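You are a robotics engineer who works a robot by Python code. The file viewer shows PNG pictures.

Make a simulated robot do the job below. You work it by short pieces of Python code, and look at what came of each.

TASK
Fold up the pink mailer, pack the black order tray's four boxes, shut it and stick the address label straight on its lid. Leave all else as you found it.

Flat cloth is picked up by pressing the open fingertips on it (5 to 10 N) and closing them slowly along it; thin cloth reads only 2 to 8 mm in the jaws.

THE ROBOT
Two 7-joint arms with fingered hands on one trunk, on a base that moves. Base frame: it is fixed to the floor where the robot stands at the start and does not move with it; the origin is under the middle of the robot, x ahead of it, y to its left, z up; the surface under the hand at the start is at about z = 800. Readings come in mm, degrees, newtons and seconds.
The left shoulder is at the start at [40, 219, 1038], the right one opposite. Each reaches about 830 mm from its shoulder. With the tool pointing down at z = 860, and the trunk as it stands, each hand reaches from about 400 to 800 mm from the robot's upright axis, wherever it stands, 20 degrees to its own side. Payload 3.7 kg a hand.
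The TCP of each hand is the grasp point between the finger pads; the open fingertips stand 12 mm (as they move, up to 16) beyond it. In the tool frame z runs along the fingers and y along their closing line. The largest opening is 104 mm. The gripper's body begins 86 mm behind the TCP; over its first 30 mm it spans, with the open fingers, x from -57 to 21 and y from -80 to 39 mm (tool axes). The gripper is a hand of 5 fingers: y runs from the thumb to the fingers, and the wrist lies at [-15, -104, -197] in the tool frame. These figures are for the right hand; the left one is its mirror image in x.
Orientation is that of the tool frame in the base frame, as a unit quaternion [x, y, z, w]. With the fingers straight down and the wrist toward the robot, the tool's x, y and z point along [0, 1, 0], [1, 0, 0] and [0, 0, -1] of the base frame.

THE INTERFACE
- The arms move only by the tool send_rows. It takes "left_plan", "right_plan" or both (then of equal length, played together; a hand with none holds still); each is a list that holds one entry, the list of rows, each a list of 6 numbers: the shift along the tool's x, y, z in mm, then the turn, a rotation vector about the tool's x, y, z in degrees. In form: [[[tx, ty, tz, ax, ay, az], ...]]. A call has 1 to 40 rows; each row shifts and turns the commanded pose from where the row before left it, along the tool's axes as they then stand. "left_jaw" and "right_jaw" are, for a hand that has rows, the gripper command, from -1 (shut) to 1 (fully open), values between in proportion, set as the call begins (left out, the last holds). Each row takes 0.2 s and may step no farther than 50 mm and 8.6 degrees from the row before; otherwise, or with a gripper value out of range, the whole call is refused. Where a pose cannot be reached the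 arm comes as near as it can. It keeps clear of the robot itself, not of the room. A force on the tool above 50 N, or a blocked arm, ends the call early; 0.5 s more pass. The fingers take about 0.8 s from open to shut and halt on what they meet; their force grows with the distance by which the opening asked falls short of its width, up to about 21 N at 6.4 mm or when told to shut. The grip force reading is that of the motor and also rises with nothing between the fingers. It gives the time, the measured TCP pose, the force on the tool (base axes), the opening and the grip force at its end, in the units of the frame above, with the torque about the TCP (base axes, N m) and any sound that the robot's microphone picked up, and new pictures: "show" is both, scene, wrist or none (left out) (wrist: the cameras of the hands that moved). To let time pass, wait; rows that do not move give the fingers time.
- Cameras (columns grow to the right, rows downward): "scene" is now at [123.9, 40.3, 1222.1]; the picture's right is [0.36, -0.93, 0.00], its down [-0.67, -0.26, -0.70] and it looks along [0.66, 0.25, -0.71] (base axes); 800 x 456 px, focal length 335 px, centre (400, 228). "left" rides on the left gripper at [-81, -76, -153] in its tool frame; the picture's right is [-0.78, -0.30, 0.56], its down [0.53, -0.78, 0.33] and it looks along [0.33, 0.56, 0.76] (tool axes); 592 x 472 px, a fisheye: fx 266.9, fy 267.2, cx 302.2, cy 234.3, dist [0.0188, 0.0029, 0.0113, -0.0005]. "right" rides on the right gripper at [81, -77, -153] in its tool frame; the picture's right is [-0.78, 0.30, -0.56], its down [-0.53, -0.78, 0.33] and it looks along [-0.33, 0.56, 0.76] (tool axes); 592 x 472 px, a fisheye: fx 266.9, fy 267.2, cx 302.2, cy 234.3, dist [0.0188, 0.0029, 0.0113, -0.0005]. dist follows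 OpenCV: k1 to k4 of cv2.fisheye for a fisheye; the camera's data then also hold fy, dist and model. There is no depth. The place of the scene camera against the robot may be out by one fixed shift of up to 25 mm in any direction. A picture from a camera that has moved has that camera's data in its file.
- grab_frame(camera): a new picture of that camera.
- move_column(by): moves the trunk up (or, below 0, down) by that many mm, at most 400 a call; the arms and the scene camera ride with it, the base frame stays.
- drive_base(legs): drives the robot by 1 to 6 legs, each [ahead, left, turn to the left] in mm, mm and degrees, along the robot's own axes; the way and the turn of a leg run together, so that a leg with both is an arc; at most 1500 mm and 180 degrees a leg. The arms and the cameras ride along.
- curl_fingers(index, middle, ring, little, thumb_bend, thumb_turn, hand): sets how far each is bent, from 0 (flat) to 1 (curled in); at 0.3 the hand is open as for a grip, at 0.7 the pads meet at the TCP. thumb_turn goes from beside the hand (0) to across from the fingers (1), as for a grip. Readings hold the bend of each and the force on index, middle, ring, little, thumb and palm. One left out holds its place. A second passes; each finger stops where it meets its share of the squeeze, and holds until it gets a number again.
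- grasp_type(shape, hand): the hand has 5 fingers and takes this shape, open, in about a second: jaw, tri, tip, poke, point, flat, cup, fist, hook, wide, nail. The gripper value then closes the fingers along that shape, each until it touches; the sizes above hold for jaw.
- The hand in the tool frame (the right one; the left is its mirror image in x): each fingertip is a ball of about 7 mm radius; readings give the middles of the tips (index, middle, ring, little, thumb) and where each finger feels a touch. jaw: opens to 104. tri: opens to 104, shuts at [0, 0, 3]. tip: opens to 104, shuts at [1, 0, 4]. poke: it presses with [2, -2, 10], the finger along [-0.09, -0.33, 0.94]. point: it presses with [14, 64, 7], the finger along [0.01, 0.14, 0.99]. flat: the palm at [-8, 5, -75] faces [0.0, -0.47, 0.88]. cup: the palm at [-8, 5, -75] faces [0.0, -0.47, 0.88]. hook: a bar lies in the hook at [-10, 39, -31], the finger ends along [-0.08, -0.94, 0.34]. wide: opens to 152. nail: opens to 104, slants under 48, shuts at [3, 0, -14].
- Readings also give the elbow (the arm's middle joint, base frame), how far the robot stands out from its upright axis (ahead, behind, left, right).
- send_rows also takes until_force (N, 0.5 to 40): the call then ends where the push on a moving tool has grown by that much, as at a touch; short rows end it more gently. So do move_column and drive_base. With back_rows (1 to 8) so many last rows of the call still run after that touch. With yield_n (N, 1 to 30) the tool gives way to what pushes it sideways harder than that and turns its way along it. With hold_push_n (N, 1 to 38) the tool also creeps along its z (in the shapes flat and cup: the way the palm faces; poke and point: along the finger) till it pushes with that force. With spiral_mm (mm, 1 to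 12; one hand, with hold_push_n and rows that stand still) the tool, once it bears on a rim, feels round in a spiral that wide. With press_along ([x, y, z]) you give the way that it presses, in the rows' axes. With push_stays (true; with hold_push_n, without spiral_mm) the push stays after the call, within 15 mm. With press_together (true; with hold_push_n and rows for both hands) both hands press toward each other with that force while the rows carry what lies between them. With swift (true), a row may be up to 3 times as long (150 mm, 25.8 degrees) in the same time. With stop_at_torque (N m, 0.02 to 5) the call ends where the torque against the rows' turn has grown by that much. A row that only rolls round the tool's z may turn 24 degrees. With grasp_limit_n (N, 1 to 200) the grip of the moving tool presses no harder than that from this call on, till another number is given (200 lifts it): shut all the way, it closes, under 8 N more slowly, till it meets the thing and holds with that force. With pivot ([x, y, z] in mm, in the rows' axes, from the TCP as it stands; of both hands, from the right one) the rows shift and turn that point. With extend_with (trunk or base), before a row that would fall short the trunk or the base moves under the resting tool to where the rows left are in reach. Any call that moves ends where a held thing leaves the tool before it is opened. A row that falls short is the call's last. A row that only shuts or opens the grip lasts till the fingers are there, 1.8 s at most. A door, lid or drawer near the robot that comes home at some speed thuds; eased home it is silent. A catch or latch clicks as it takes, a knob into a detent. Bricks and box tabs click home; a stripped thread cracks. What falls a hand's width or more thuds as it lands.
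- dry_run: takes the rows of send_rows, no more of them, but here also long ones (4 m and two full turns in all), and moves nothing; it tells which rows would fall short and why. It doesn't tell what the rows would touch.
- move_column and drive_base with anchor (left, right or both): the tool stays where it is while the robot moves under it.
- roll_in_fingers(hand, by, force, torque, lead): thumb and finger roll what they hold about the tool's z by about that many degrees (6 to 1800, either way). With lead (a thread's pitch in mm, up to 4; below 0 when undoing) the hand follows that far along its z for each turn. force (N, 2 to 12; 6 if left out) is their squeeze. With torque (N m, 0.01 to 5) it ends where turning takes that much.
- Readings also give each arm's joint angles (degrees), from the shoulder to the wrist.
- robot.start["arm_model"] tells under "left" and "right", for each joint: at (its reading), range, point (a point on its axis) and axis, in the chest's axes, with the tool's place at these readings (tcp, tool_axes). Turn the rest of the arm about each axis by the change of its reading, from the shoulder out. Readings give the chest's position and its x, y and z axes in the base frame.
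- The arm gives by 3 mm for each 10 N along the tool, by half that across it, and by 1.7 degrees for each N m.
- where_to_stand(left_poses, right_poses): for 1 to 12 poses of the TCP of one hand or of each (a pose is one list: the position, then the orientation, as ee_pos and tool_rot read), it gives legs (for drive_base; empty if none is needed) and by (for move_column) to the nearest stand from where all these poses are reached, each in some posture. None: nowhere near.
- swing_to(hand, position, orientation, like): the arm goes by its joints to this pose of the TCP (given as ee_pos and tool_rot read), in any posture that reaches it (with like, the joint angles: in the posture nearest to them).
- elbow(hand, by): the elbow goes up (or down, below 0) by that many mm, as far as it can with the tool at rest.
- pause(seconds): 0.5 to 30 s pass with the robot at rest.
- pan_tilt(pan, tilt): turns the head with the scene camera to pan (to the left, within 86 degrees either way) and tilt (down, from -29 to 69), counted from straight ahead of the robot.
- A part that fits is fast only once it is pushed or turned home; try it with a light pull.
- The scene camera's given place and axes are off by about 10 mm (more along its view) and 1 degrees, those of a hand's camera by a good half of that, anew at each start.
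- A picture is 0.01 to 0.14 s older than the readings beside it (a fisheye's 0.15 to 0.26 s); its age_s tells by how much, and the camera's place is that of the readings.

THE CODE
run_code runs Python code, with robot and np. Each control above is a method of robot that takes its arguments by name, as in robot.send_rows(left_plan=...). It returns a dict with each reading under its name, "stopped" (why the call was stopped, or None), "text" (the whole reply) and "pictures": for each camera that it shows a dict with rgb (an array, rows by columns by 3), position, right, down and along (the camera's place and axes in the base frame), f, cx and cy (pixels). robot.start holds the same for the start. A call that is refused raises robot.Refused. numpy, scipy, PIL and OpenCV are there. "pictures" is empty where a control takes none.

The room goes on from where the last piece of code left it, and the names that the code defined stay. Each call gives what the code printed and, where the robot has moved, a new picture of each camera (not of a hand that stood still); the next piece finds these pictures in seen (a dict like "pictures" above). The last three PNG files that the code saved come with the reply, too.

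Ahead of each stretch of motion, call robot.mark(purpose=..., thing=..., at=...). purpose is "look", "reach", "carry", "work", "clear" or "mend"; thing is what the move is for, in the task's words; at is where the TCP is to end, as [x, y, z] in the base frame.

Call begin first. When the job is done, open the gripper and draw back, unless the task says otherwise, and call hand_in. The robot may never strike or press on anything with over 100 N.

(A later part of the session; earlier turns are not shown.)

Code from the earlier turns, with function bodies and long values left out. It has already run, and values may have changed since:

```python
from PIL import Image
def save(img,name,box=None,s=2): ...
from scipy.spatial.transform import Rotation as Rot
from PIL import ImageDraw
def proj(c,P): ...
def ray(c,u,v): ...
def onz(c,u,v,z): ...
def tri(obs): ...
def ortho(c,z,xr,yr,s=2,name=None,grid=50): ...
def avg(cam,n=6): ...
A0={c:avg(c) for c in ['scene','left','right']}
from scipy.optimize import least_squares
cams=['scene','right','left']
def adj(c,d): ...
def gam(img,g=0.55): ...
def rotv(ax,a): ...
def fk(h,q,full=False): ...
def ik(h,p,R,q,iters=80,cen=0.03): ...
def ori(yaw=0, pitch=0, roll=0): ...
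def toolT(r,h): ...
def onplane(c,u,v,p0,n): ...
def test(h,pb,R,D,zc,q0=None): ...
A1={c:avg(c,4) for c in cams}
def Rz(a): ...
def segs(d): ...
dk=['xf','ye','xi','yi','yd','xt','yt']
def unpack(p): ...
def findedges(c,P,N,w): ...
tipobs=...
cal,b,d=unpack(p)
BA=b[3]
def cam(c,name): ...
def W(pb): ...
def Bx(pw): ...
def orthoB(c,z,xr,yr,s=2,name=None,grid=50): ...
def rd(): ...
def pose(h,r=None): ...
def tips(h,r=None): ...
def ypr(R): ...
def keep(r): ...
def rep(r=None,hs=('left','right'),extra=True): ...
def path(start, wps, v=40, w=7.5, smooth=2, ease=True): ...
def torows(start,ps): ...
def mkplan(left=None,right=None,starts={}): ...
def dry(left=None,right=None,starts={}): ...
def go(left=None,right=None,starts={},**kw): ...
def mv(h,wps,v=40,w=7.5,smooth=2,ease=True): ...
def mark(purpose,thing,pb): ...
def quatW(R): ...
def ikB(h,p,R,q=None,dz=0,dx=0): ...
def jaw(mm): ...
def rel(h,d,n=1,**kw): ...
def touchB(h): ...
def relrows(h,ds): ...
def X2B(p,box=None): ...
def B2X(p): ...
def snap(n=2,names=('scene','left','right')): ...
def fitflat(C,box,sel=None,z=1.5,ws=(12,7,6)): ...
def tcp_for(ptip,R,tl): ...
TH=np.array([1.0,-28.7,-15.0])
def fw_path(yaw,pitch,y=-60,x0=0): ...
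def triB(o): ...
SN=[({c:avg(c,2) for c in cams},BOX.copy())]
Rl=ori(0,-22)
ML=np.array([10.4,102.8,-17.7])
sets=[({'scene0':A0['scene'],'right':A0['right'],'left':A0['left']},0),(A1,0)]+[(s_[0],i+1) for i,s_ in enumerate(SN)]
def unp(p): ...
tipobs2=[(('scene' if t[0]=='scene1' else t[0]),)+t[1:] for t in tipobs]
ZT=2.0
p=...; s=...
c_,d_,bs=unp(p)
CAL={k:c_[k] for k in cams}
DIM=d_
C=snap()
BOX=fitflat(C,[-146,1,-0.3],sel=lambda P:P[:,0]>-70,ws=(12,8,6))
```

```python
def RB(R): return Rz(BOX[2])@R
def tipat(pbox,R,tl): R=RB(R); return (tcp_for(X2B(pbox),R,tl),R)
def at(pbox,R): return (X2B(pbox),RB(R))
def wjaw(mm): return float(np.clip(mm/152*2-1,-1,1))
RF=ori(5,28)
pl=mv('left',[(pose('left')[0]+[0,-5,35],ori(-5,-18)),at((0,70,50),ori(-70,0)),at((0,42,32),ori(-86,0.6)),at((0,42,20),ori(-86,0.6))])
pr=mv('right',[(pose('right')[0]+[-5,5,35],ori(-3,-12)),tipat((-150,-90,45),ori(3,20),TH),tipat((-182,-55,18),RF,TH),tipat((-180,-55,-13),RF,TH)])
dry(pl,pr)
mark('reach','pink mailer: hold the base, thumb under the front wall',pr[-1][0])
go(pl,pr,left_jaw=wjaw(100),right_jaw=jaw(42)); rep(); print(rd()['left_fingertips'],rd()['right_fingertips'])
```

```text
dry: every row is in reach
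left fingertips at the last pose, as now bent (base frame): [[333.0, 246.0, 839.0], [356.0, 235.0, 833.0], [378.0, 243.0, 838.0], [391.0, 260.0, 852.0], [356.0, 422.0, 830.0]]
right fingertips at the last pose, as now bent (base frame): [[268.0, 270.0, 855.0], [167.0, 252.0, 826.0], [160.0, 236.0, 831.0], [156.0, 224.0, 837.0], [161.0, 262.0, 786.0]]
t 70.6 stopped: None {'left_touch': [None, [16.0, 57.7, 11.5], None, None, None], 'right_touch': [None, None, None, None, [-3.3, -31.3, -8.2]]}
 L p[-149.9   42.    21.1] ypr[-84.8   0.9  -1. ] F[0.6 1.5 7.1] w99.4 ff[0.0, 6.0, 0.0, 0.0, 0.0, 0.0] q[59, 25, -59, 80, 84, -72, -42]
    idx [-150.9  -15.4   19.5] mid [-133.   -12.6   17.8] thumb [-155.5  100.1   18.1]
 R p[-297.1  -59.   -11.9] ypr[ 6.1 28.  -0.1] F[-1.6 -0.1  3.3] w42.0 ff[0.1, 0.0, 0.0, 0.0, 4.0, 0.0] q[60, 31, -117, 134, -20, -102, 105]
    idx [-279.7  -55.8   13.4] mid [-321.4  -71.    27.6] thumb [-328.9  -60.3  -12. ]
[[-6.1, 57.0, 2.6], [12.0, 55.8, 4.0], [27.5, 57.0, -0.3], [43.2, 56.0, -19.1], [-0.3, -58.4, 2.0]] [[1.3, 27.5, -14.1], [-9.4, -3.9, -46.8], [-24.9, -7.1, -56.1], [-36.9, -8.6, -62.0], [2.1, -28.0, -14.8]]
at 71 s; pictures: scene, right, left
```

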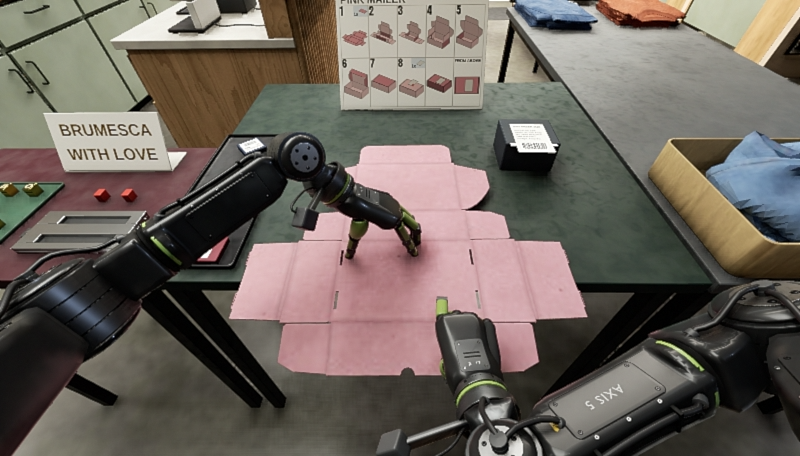

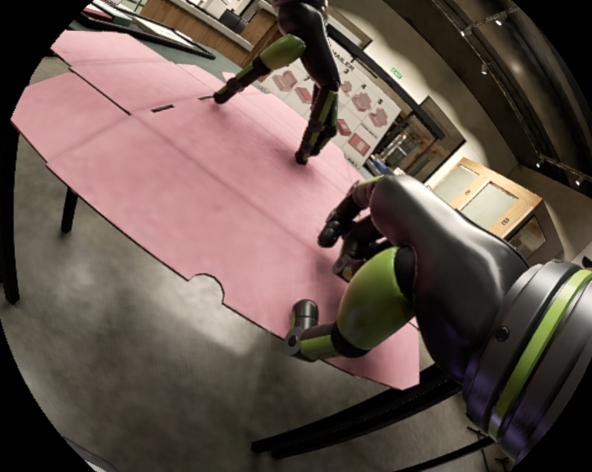

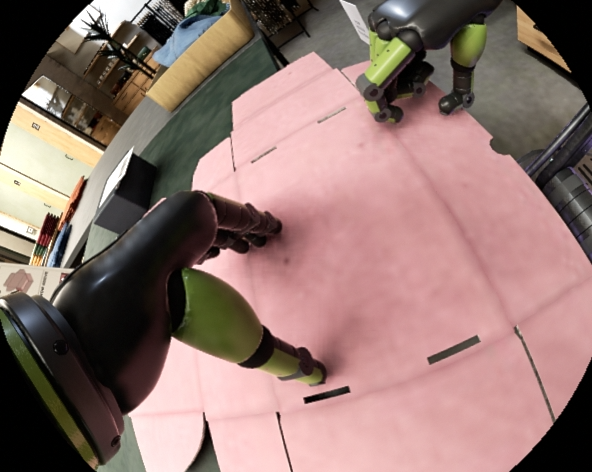

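```python
C=snap(3)
save(C['scene']['rgb'],'a.png',(210,130,610,400),4)
save(C['left']['rgb'],'b.png',None,2.5)
save(C['right']['rgb'],'c.png',(0,0,460,420),3)
```

```text
at 71 s; pictures: a.png, b.png, c.png
```

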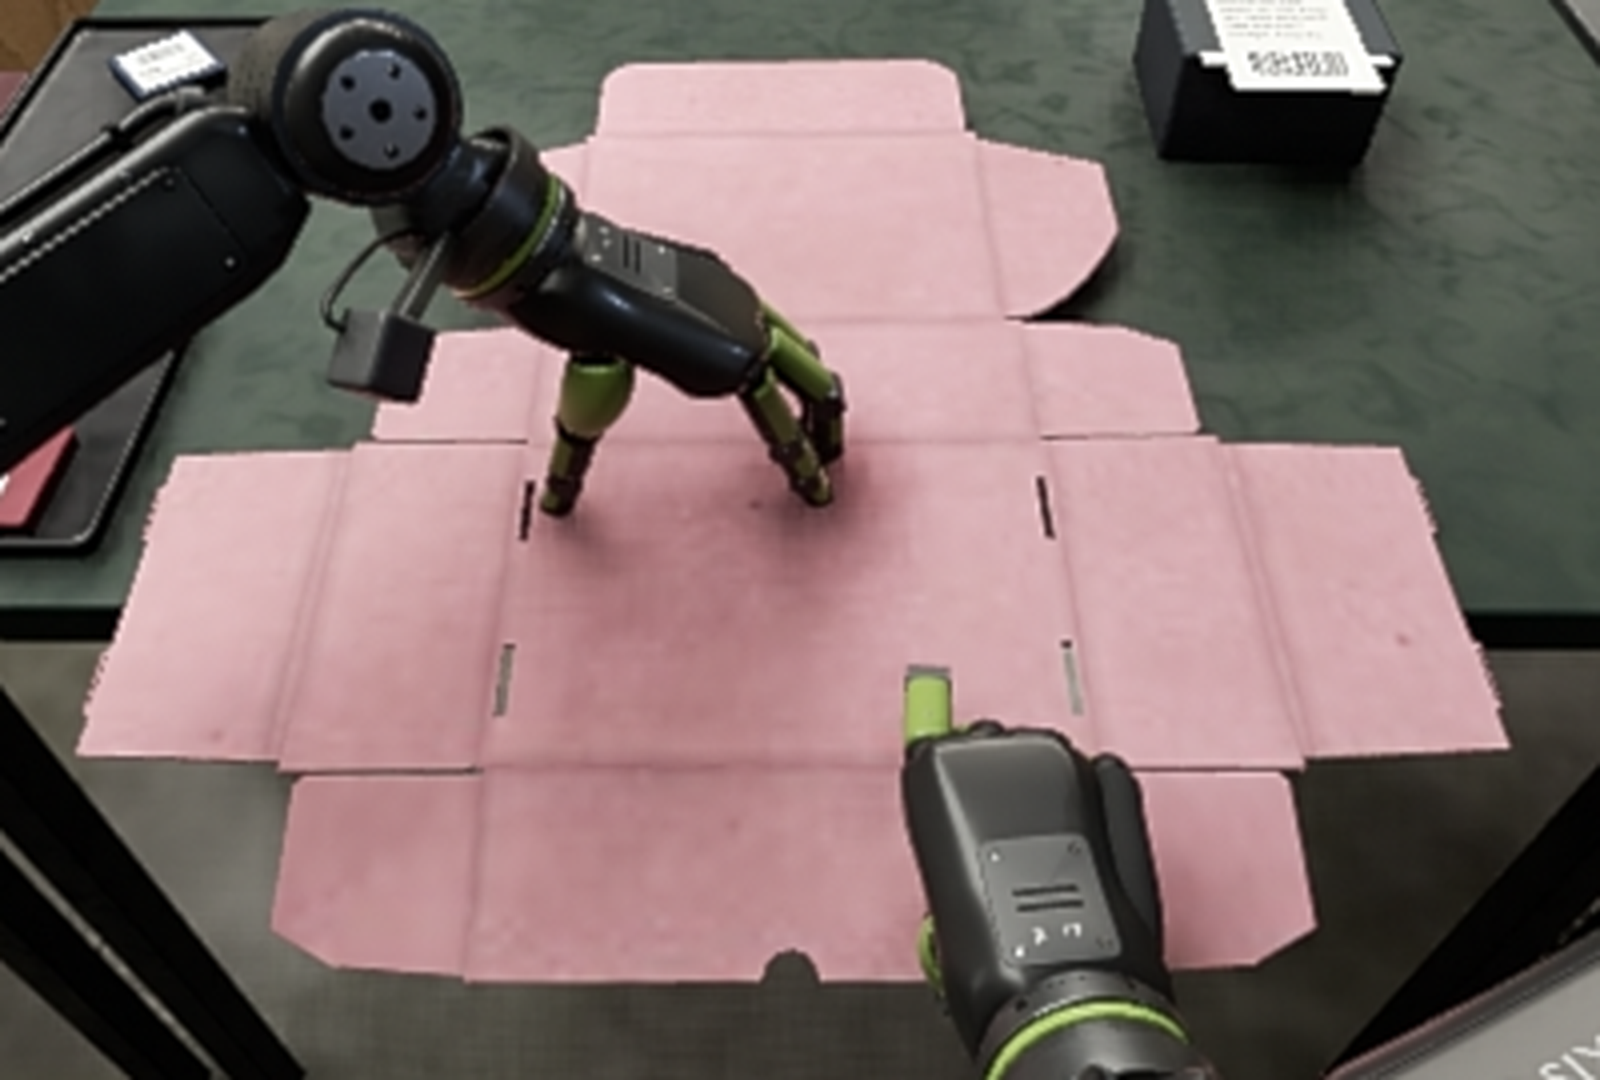

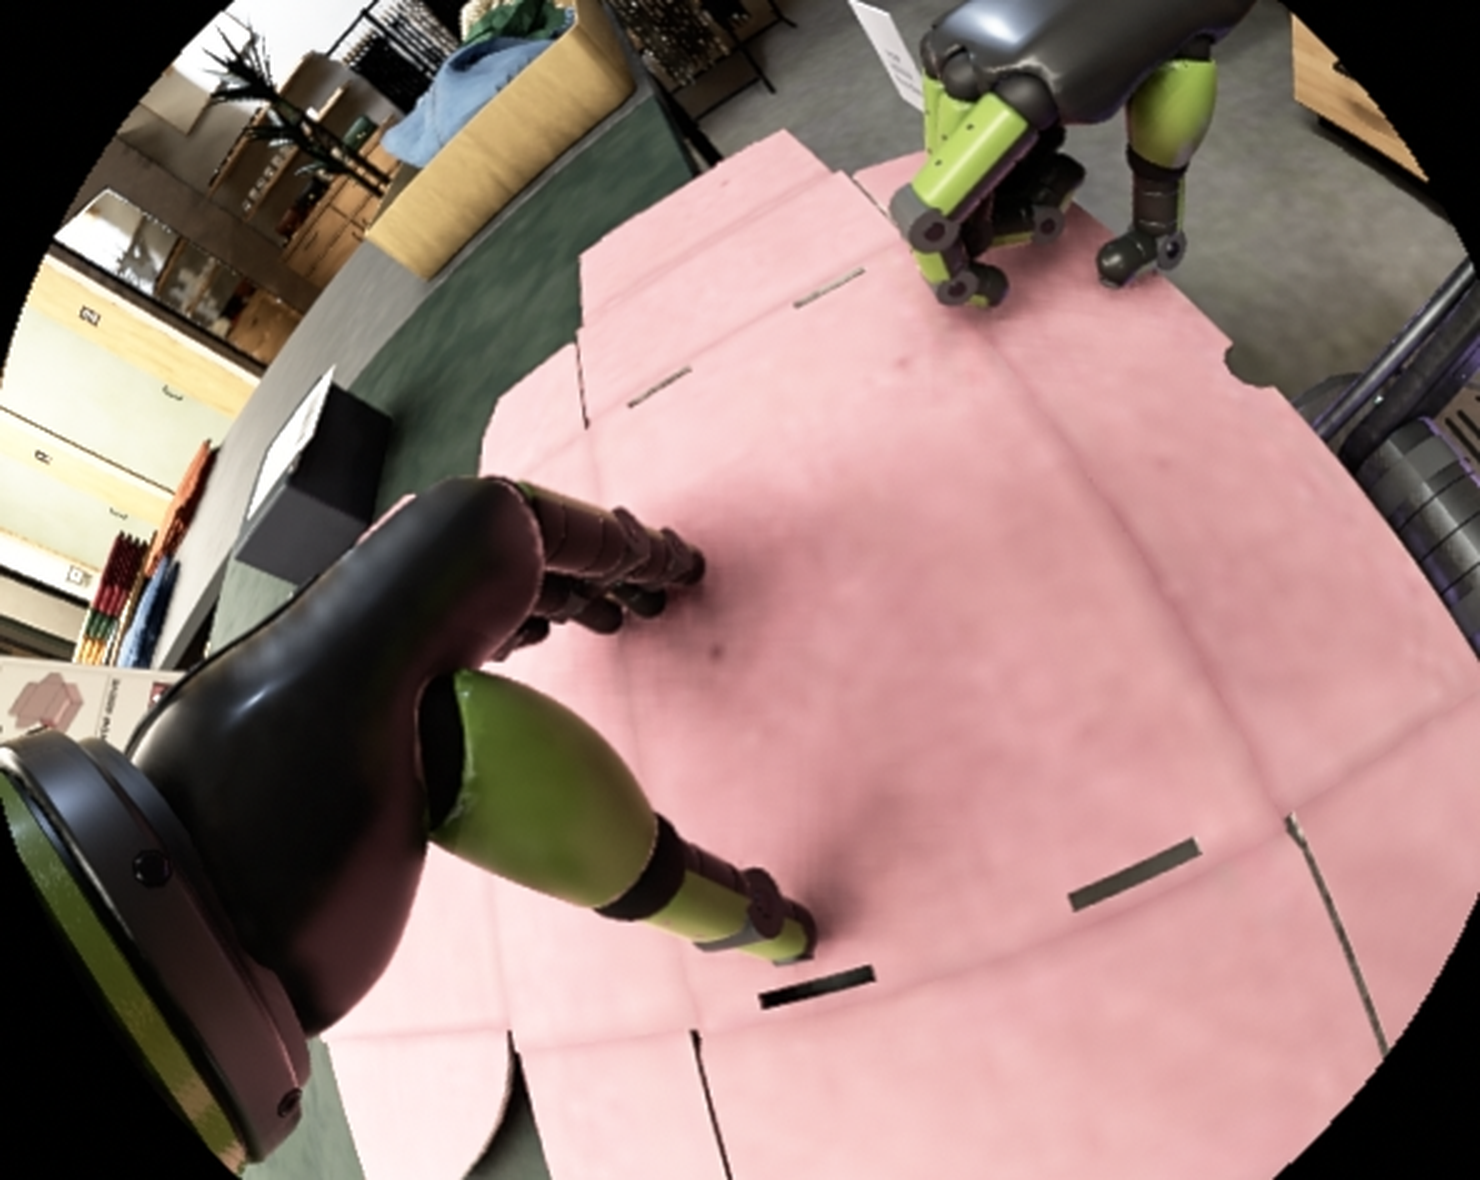

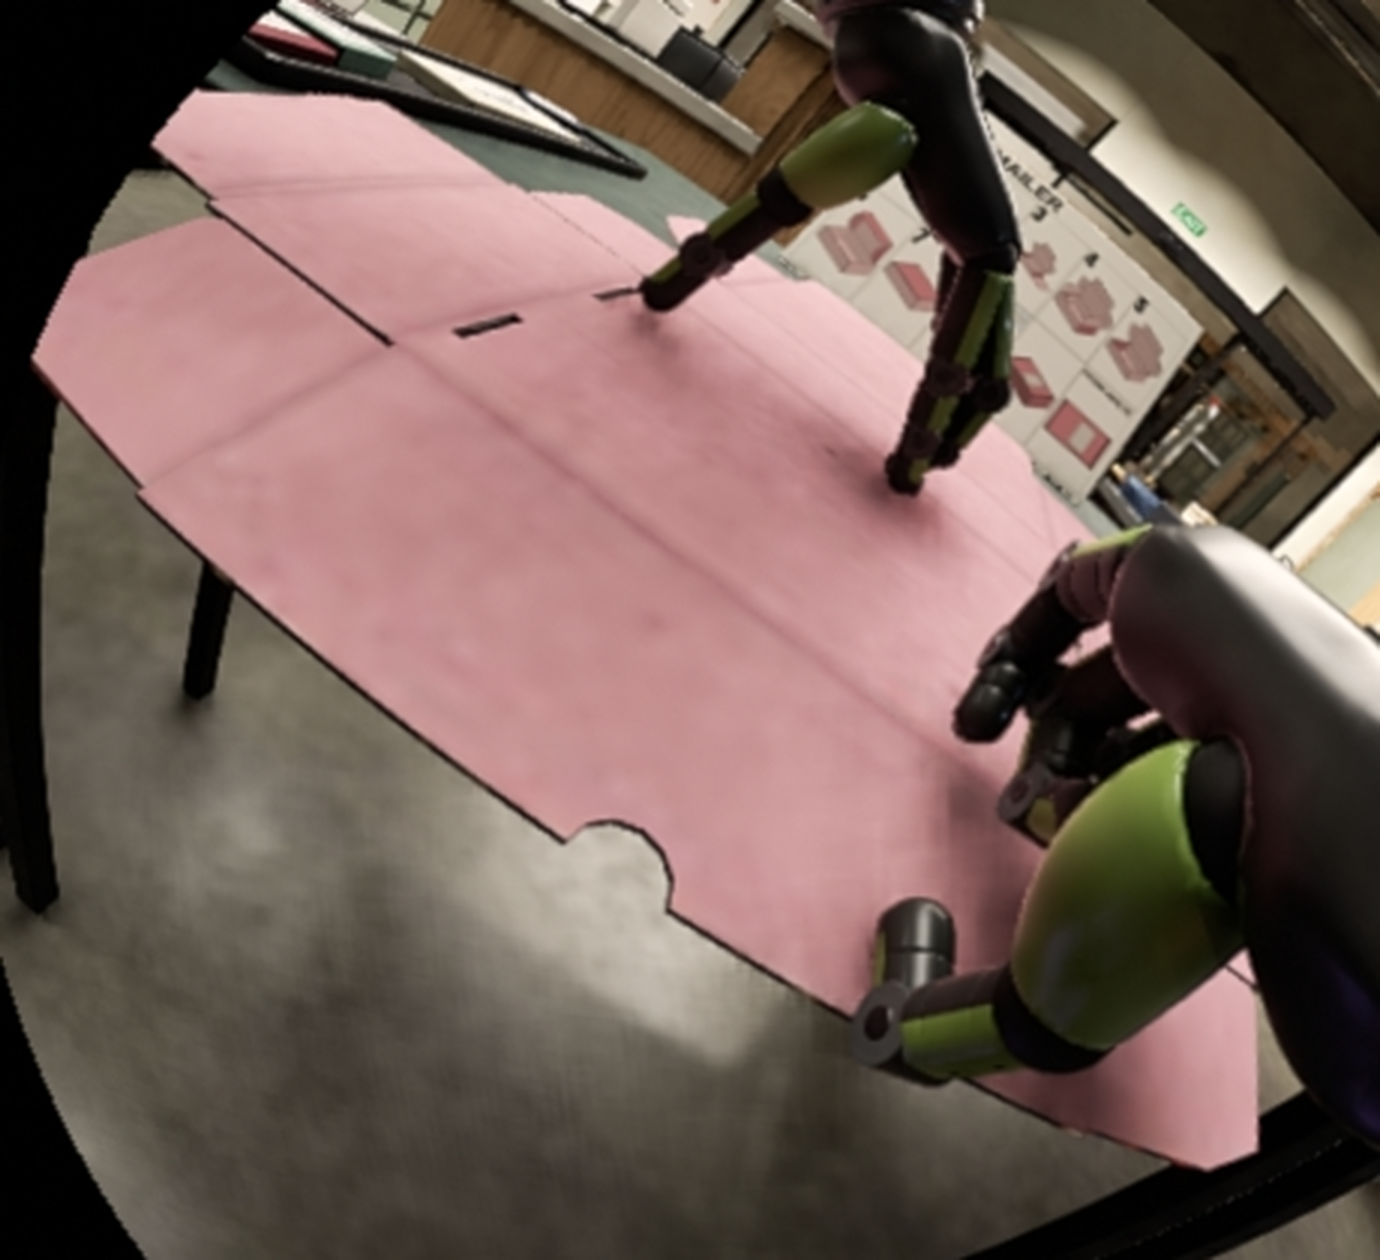

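```python
# hinged model, flat coordinates; angles >0 fold up/inward
PAN={'base':(None,None,None),
 'F':('base',(-80,0),(0,1)),'B':('base',(80,0),(0,-1)),'H':('B',(159.3,0),(0,-1)),'T':('H',(313.3,0),(0,-1))}
OUT={'base':[(-80,-123.5),(80,-123.5),(80,123.5),(-80,123.5)],'F':[(-80,-121),(-158.8,-121),(-158.8,-11),(-148.5,0),(-158.8,11),(-158.8,121),(-80,121)],
 'B':[(80,-121),(159.3,-121),(159.3,121),(80,121)],'H':[(159.3,-113),(313.3,-113),(313.3,113),(159.3,113)],
 'T':[(313.3,-109),(365,-109),(380,-103),(387.3,-88),(387.3,88),(380,103),(365,109),(313.3,109)]}
for n,s_ in(('L',1),('R',-1)):
    PAN['EF'+n]=('F',(0,s_*120.5),(s_,0)); PAN['EB'+n]=('B',(0,s_*120.5),(s_,0)); PAN['D'+n]=('H',(0,s_*113),(s_,0))
    PAN['S'+n]=('base',(0,s_*123.5),(s_,0)); PAN['U'+n]=('S'+n,(0,s_*203.3),(s_,0)); PAN['I'+n]=('U'+n,(0,s_*209),(s_,0))
    m_=lambda L:[(x,s_*y) for x,y in L]
    ear=[(83.3,120.5),(83.3,194),(86,196.5),(140.5,196.5),(153,171),(156.5,120.5)]
    OUT['EB'+n]=m_(ear); OUT['EF'+n]=m_([(-x,y) for x,y in ear])
    OUT['D'+n]=m_([(161,113),(165,132),(178,150),(200,168),(229,182.8),(284.5,182.8),(307,113)])
    OUT['S'+n]=m_([(-81.3,123.5),(-81.3,203.3),(81.3,203.3),(81.3,123.5)]); OUT['U'+n]=m_([(-77.5,203.3),(-77.5,209),(77.5,209),(77.5,203.3)])
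    OUT['I'+n]=m_([(-77.5,209),(-74.5,286.4),(74.5,286.4),(77.5,209)])
ST=dict(x=-190.,y=0.,z=2.,yaw=1.,pitch=0.,roll=0.,**{k:0. for k in PAN if k!='base'})
def pT(st_,k):
    if k=='base': return Rot.from_euler('ZYX',[st_['yaw'],-st_['pitch'],st_['roll']],degrees=True).as_matrix(),np.array([st_['x'],st_['y'],st_['z']])
    par,o,ax=PAN[k]; R,t=pT(st_,par); o=np.array([*o,0.]); Rk=rotv(np.array([*ax,0.]),np.radians(st_[k])); return R@Rk,t+R@(o-Rk@o)
def pP(st_,k,xy,dz=0):
    R,t=pT(st_,k); xy=np.asarray(xy,float); return np.concatenate([xy,np.full(xy.shape[:-1]+(1,),dz)],-1)@R.T+t
def fitst(st_,picks,free,prior=40,show=True):
    x0=np.array([st_[k] for k in free],float)
    def f(x):
        s2=dict(st_); s2.update(zip(free,x)); return np.r_[np.concatenate([proj(c,W(pP(s2,k,xy)))-uv for c,k,xy,uv in picks]),(x-x0)/prior]
    s=least_squares(f,x0,loss='soft_l1'); s2=dict(st_); s2.update(zip(free,map(float,s.x)))
    if show: print({k:round(s2[k],1) for k in free},'res',np.hypot(*s.fun[:-len(free)].reshape(-1,2).T).round(1))
    return s2
def overlay(c,st_,name,box=None,s=2,g=1.0,pts=()):
    im=Image.fromarray(gam(c['rgb'],g)); box=box or (0,0,im.width,im.height); im=im.crop(box); im=im.resize((int(im.width*s),int(im.height*s)),Image.LANCZOS); D=ImageDraw.Draw(im,'RGBA')
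    if st_:
      for k,o in OUT.items():
        o=np.array(o+o[:1],float); q=np.concatenate([np.linspace(a,b,8) for a,b in zip(o,o[1:])])
        uv=(proj(c,W(pP(st_,k,q)))-box[:2])*s; D.line([tuple(x) for x in uv],fill=(0,90,255,170),width=1)
    for p_ in pts:
        u,v=(proj(c,W(p_))-box[:2])*s; D.ellipse([u-4,v-4,u+4,v+4],outline=(255,255,0,255))
    im.save(name)
def PK(c,ox,oy,s,L): return [(c,k,xy,np.array([ox+uv[0]/s,oy+uv[1]/s])) for k,xy,uv in L]
picks=PK(C['scene'],210,130,4,[('base',(58,117.5),(530,481)),('base',(26,117.5),(524,540)),('base',(-26,117.5),(510,646)),('base',(-58,117.5),(499,715)),('base',(58,-117.5),(1041,477)),('base',(26,-117.5),(1050,537)),('base',(-26,-117.5),(1066,641)),('base',(-58,-117.5),(1078,714)),
 ('F',(-158.8,121),(464,982)),('F',(-158.8,11),(762,981)),('F',(-158.8,-11),(820,981)),('EFL',(-140.5,196.5),(272,927)),('EFR',(-140.5,-196.5),(1317,925)),
 ('IL',(-74.5,286.4),(77,753)),('IL',(74.5,286.4),(175,457)),('IR',(-74.5,-286.4),(1510,748)),('IR',(74.5,-286.4),(1400,448)),('H',(159.3,-113),(1008,318)),('H',(313.3,-113),(975,131)),('H',(313.3,113),(586,136)),('DR',(284.5,-182.8),(1103,165)),('T',(387.3,0),(778,61)),('EBR',(140.5,-196.5),(1178,344))])
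picks+=PK(C['left'],0,0,2.5,[('base',(58,117.5),(761,1001)),('base',(26,117.5),(874,973)),('base',(-26,117.5),(1071,903)),('base',(-58,117.5),(1198,845)),('base',(58,-117.5),(629,406)),('base',(26,-117.5),(690,370)),('base',(-26,-117.5),(795,306)),('base',(-58,-117.5),(863,270)),('F',(-158.8,11),(1274,386)),('F',(-158.8,-11),(1232,345)),('IR',(-74.5,-286.4),(784,128)),('IR',(74.5,-286.4),(580,254)),('H',(159.3,113),(510,1031))])
picks+=PK(C['right'],0,0,3,[('base',(-26,117.5),(519,318)),('base',(-58,117.5),(457,333)),('F',(-158.8,121),(138,493)),('F',(-158.8,11),(564,840)),('F',(-158.8,-11),(667,909)),('EFL',(-140.5,196.5),(32,358)),('EFR',(-140.5,-196.5),(1256,1151)),('DL',(284.5,182.8),(670,217))])
ST=fitst(ST,picks,['x','y','z','yaw','pitch','F','B','H','T','SL','SR'])
for k,xy in[('B',(159,0)),('H',(313,0)),('T',(387,0)),('F',(-158,0))]: print(k,pP(ST,k,xy))
overlay(C['scene'],ST,'a.png',(210,130,610,400),4)
```

```text
{'x': -190.7, 'y': -3.7, 'z': 4.7, 'yaw': 0.7, 'pitch': 5.3, 'F': -11.5, 'B': -2.7, 'H': -1.1, 'T': 0.5, 'SL': -0.5, 'SR': 0.4} res [ 0.9  0.6  0.9  0.9  1.   1.2  1.3  1.3  0.7  0.8  1.2  0.7  1.4  0.4  1.2  2.2  1.8  0.4  0.6  1.3  0.8  1.2  1.   3.3  3.2  3.2  3.2  1.7  0.6  1.1  0.5
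  2.2  2.3  0.4  1.9  1.6  0.8  1.1  0.8  2.   1.2 25.7  0.7  8.8]
B [-32.1  -1.8  15.6]
H [121.8   0.1  19.7]
T [195.8   1.   22.2]
F [-345.    -5.5  -25.3]
at 71 s; pictures: a.png
```

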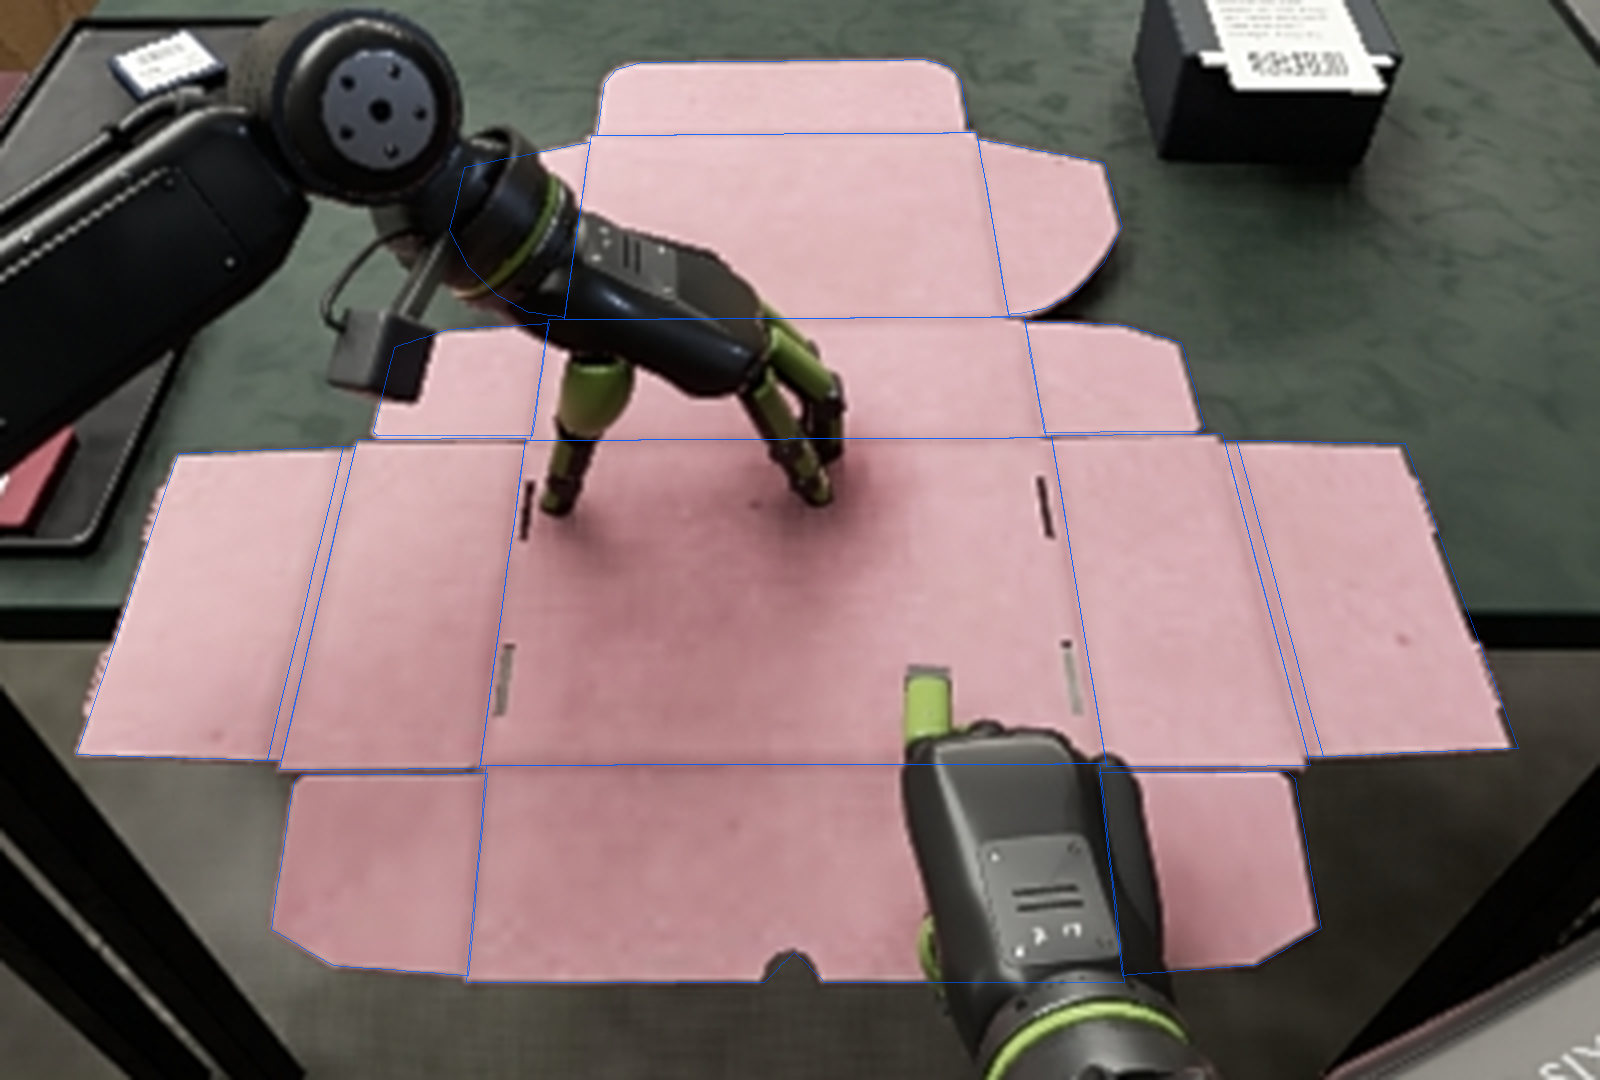

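```python
pR,RR_=toolT(rd(),'right'); pL,RL_=toolT(rd(),'left')
for n,(u,v),x in [('iMCP',(1030,103),10),('iPIP',(932,233),13),('iDIP',(955,292),11),('itip',(985,285),1.3),('tMCP',(1157,168),2),('tIP',(1172,250),11),('ttip',(1118,262),1.5),('tCMC',(1185,55),3),('mDIP',(1048,222),-2),('mMCP',(960,65),-10),('palm front',(1020,85),24)]:
    P=onplane(C['left'],u/2.5,v/2.5,pR+RR_[:,0]*x,RR_[:,0]); print('R',n,(P-pR)@RR_)
for n,(u,v),x in [('iMCP',(985,270),-8),('iPIP',(950,375),-15),('iDIP',(922,440),-13),('itip',(905,475),-6),('tMCP',(783,195),0),('tIP',(700,252),-9),('ttip',(658,293),0),('tCMC',(900,125),-3),('back1',(1018,245),-10),('back2',(985,150),-5),('back3',(975,40),0),('heel',(835,60),-5),('palm',(915,190),-15),('palm2',(955,255),-15)]:
    P=onplane(C['right'],u/3,v/3,pL+RL_[:,0]*x,RL_[:,0]); print('L',n,(P-pL)@RL_)
for n,(u,v),x in [('wrist',(380,108),-35),('ring',(515,235),8),('camera',(380,358),-88),('iMCP',(745,385),-10)]:
    P=onplane(C['scene'],210+u/4,130+v/4,pL+RL_[:,0]*x,RL_[:,0]); print('Ls',n,(P-pL)@RL_, 'mm/px4',np.linalg.norm(P-C['scene']['position'])/335/4)
```

```text
R iMCP [ 10.   30.8 -78.7]
R iPIP [ 13.   61.4 -45. ]
R iDIP [ 11.   51.2 -23.1]
R itip [  1.3  33.3 -17. ]
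R tMCP [  2.  -33.1 -53.4]
R tIP [ 11.  -40.8 -25.7]
R ttip [  1.5 -24.8 -17.3]
R tCMC [  3.  -34.4 -92.7]
R mDIP [ -2.    8.3 -34.8]
R mMCP [-10.   40.  -85.1]
R palm front [ 24.   45.5 -87.6]
L iMCP [ -8.   31.8 -76.8]
L iPIP [-15.   45.6 -39.9]
L iDIP [-13.   53.2 -15. ]
L itip [-6.  57.8  0.4]
L tMCP [ -0.  -41.  -54.9]
L tIP [ -9.  -51.4 -22. ]
L ttip [ -0.  -57.6   0.3]
L tCMC [ -3.  -23.9 -99.4]
L back1 [-10.   34.6 -91. ]
L back2 [  -5.     4.4 -110.6]
L back3 [  -0.   -24.4 -141.4]
L heel [  -5.   -56.1 -104.4]
L palm [-15.   -4.5 -82.9]
L palm2 [-15.   20.1 -73.7]
Ls wrist [ -35.   -79.6 -227.9] mm/px4 0.32304914595996065
Ls ring [   8.   -54.5 -142.6] mm/px4 0.38151592748938346
Ls camera [ -88.   -85.4 -173.6] mm/px4 0.31731272372457014
Ls iMCP [-10.   27.7 -73.2] mm/px4 0.4020927027690474
at 71 s; pictures: none, as the robot has not moved
```

```python
MCP=np.array([[9,28,-78],[-11,29,-81],[-29,26,-81],[-45,22,-84.]]); FL=np.array([87,98,91,73.])
def chain(m,L,tip,fr=(0.5,0.3,0.2),cpl=0.75):
    d=np.array(tip)-m; best=None; ls=np.array(fr)*L
    b=np.radians(np.linspace(0,115,47)); a=np.stack([0*b,-b,-b*(1+cpl)],1)
    e=np.stack([(ls*np.sin(a)).sum(1),(ls*np.cos(a)).sum(1)],1); i=np.argmin(abs(np.hypot(*e.T)-np.hypot(d[1],d[2])))
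    a=a[i]+np.arctan2(d[1],d[2])-np.arctan2(*e[i]); J=[m]
    for l,t in zip(ls,a): J.append(J[-1]+[d[0]*l/L,l*np.sin(t),l*np.cos(t)])
    J[-1]=np.array(tip,float); return J
def spheres(h,tp):
    tp=np.array(tp,float).copy()
    if h=='left': tp[:,0]*=-1
    S=[];lab=[]
    def cap(a,b,ra,rb,n,name):
        for t in np.linspace(0,1,n): S.append(np.r_[np.array(a)*(1-t)+np.array(b)*t,ra*(1-t)+rb*t]); lab.append(name)
    for i,nm in enumerate('imrl'):
        J=chain(MCP[i],FL[i],tp[i]); cap(J[0],J[1],10,9,5,nm+'1'); cap(J[1],J[2],9,8,3,nm+'2'); cap(J[2],J[3],8,7,3,nm+'3')
    cmc=np.array([3,-24,-99.]); J=chain(cmc*[1,-1,1],107,tp[4]*[1,-1,1],(0.44,0.32,0.24),4.0); J=[j*[1,-1,1] for j in J]
    cap(J[0],J[1],16,13,4,'t1'); cap(J[1],J[2],11,9.5,4,'t2'); cap(J[2],J[3],9,7.5,4,'t3')
    for x in(7,-10,-27,-43):
        cap((x,27,-84),(x*0.9-2,-5,-100),14,17,3,'palm'); cap((x*0.9-2,-5,-100),(x*0.6-6,-38,-118),17,22,3,'palm')
    cap((-15,-54,-140),(-15,-80,-168),36,34,2,'ring'); cap((-15,-104,-197),(-15,-104,-197),50,50,1,'wrist'); cap((20,-65,-155),(86,-85,-168),9,9,4,'cam'); cap((86,-83,-165),(86,-83,-165),24,24,1,'cam')
    S=np.array(S)
    if h=='left': S[:,0]*=-1
    return S,np.array(lab)
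def polydist(Q,o):
    a=o; b=np.roll(o,-1,0); ab=b-a; t=np.clip(((Q[:,None]-a)*ab).sum(2)/(ab**2).sum(1),0,1); d=np.linalg.norm(Q[:,None]-(a+t[...,None]*ab),axis=2).min(1)
    c=((a[:,1]>Q[:,None,1])!=(b[:,1]>Q[:,None,1]))&(Q[:,None,0]<a[:,0]+ab[:,0]*(Q[:,None,1]-a[:,1])/np.where(ab[:,1]==0,1e-9,ab[:,1]))
    return np.where(c.sum(1)%2==1,0,d)
OBST={'table':((-200,-525,-35),(620,480,0.7)),'tray':((-168,313,0),(262,478,14)),'trayboxes':((-165,325,0),(245,465,32)),'disp':((118,-345,0),(228,-221,73)),'label':((83,-322,69),(202,-239,76)),'board':((418,-230,0),(520,200,310))}
def clear(h,tp,p,R,st_,skip=(),top=4,S=None):
    S,lab=S or spheres(h,tp); P=S[:,:3]@R.T+p; out=[]
    for k,o in OUT.items():
        Rk,t=pT(st_,k); Q=(P-t)@Rk; d=np.hypot(polydist(Q[:,:2],np.array(o,float)),Q[:,2]+0.8)-S[:,3]-0.8
        for sk in skip:
            if sk[0] in(k,'*'): d=np.where(np.isin(lab,sk[1]),999,d)
        i=d.argmin(); out.append((round(float(d[i]),1),k,str(lab[i])))
    for k,(a,b) in OBST.items():
        d=np.linalg.norm(np.maximum(0,np.maximum(a-P,P-b)),axis=1)-S[:,3]
        for sk in skip:
            if sk[0] in(k,): d=np.where(np.isin(lab,sk[1]),999,d)
        i=d.argmin(); out.append((round(float(d[i]),1),k,str(lab[i])))
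    return sorted(out)[:top]
def handhand(tl,Tl,tr,Tr):
    a,la=spheres('left',tl); b,lb=spheres('right',tr); A=a[:,:3]@Tl[1].T+Tl[0]; B=b[:,:3]@Tr[1].T+Tr[0]
    d=np.linalg.norm(A[:,None]-B,axis=2)-a[:,3,None]-b[:,3]; i,j=np.unravel_index(d.argmin(),d.shape); return round(float(d[i,j]),1),str(la[i]),str(lb[j])
def drawhand(c,h,tp,T,name,box=None,s=2):
    im=Image.fromarray(c['rgb']); box=box or (0,0,im.width,im.height); im=im.crop(box); im=im.resize((int(im.width*s),int(im.height*s)),Image.LANCZOS); D=ImageDraw.Draw(im,'RGBA')
    S,lab=spheres(h,tp); P=W(S[:,:3]@T[1].T+T[0])
    for p_,r_ in zip(P,S[:,3]):
        u,v=(proj(c,p_)-box[:2])*s; rr=r_*c['f']/np.linalg.norm(p_-c['position'])*s; D.ellipse([u-rr,v-rr,u+rr,v+rr],outline=(0,200,255,160))
    im.save(name)
drawhand(C['left'],'right',rd()['right_fingertips'],pose('right'),'a.png',(330,0,520,150),6)
drawhand(C['scene'],'left',rd()['left_fingertips'],pose('left'),'b.png',(250,120,450,280),5)
```

```text
at 71 s; pictures: a.png, b.png
```

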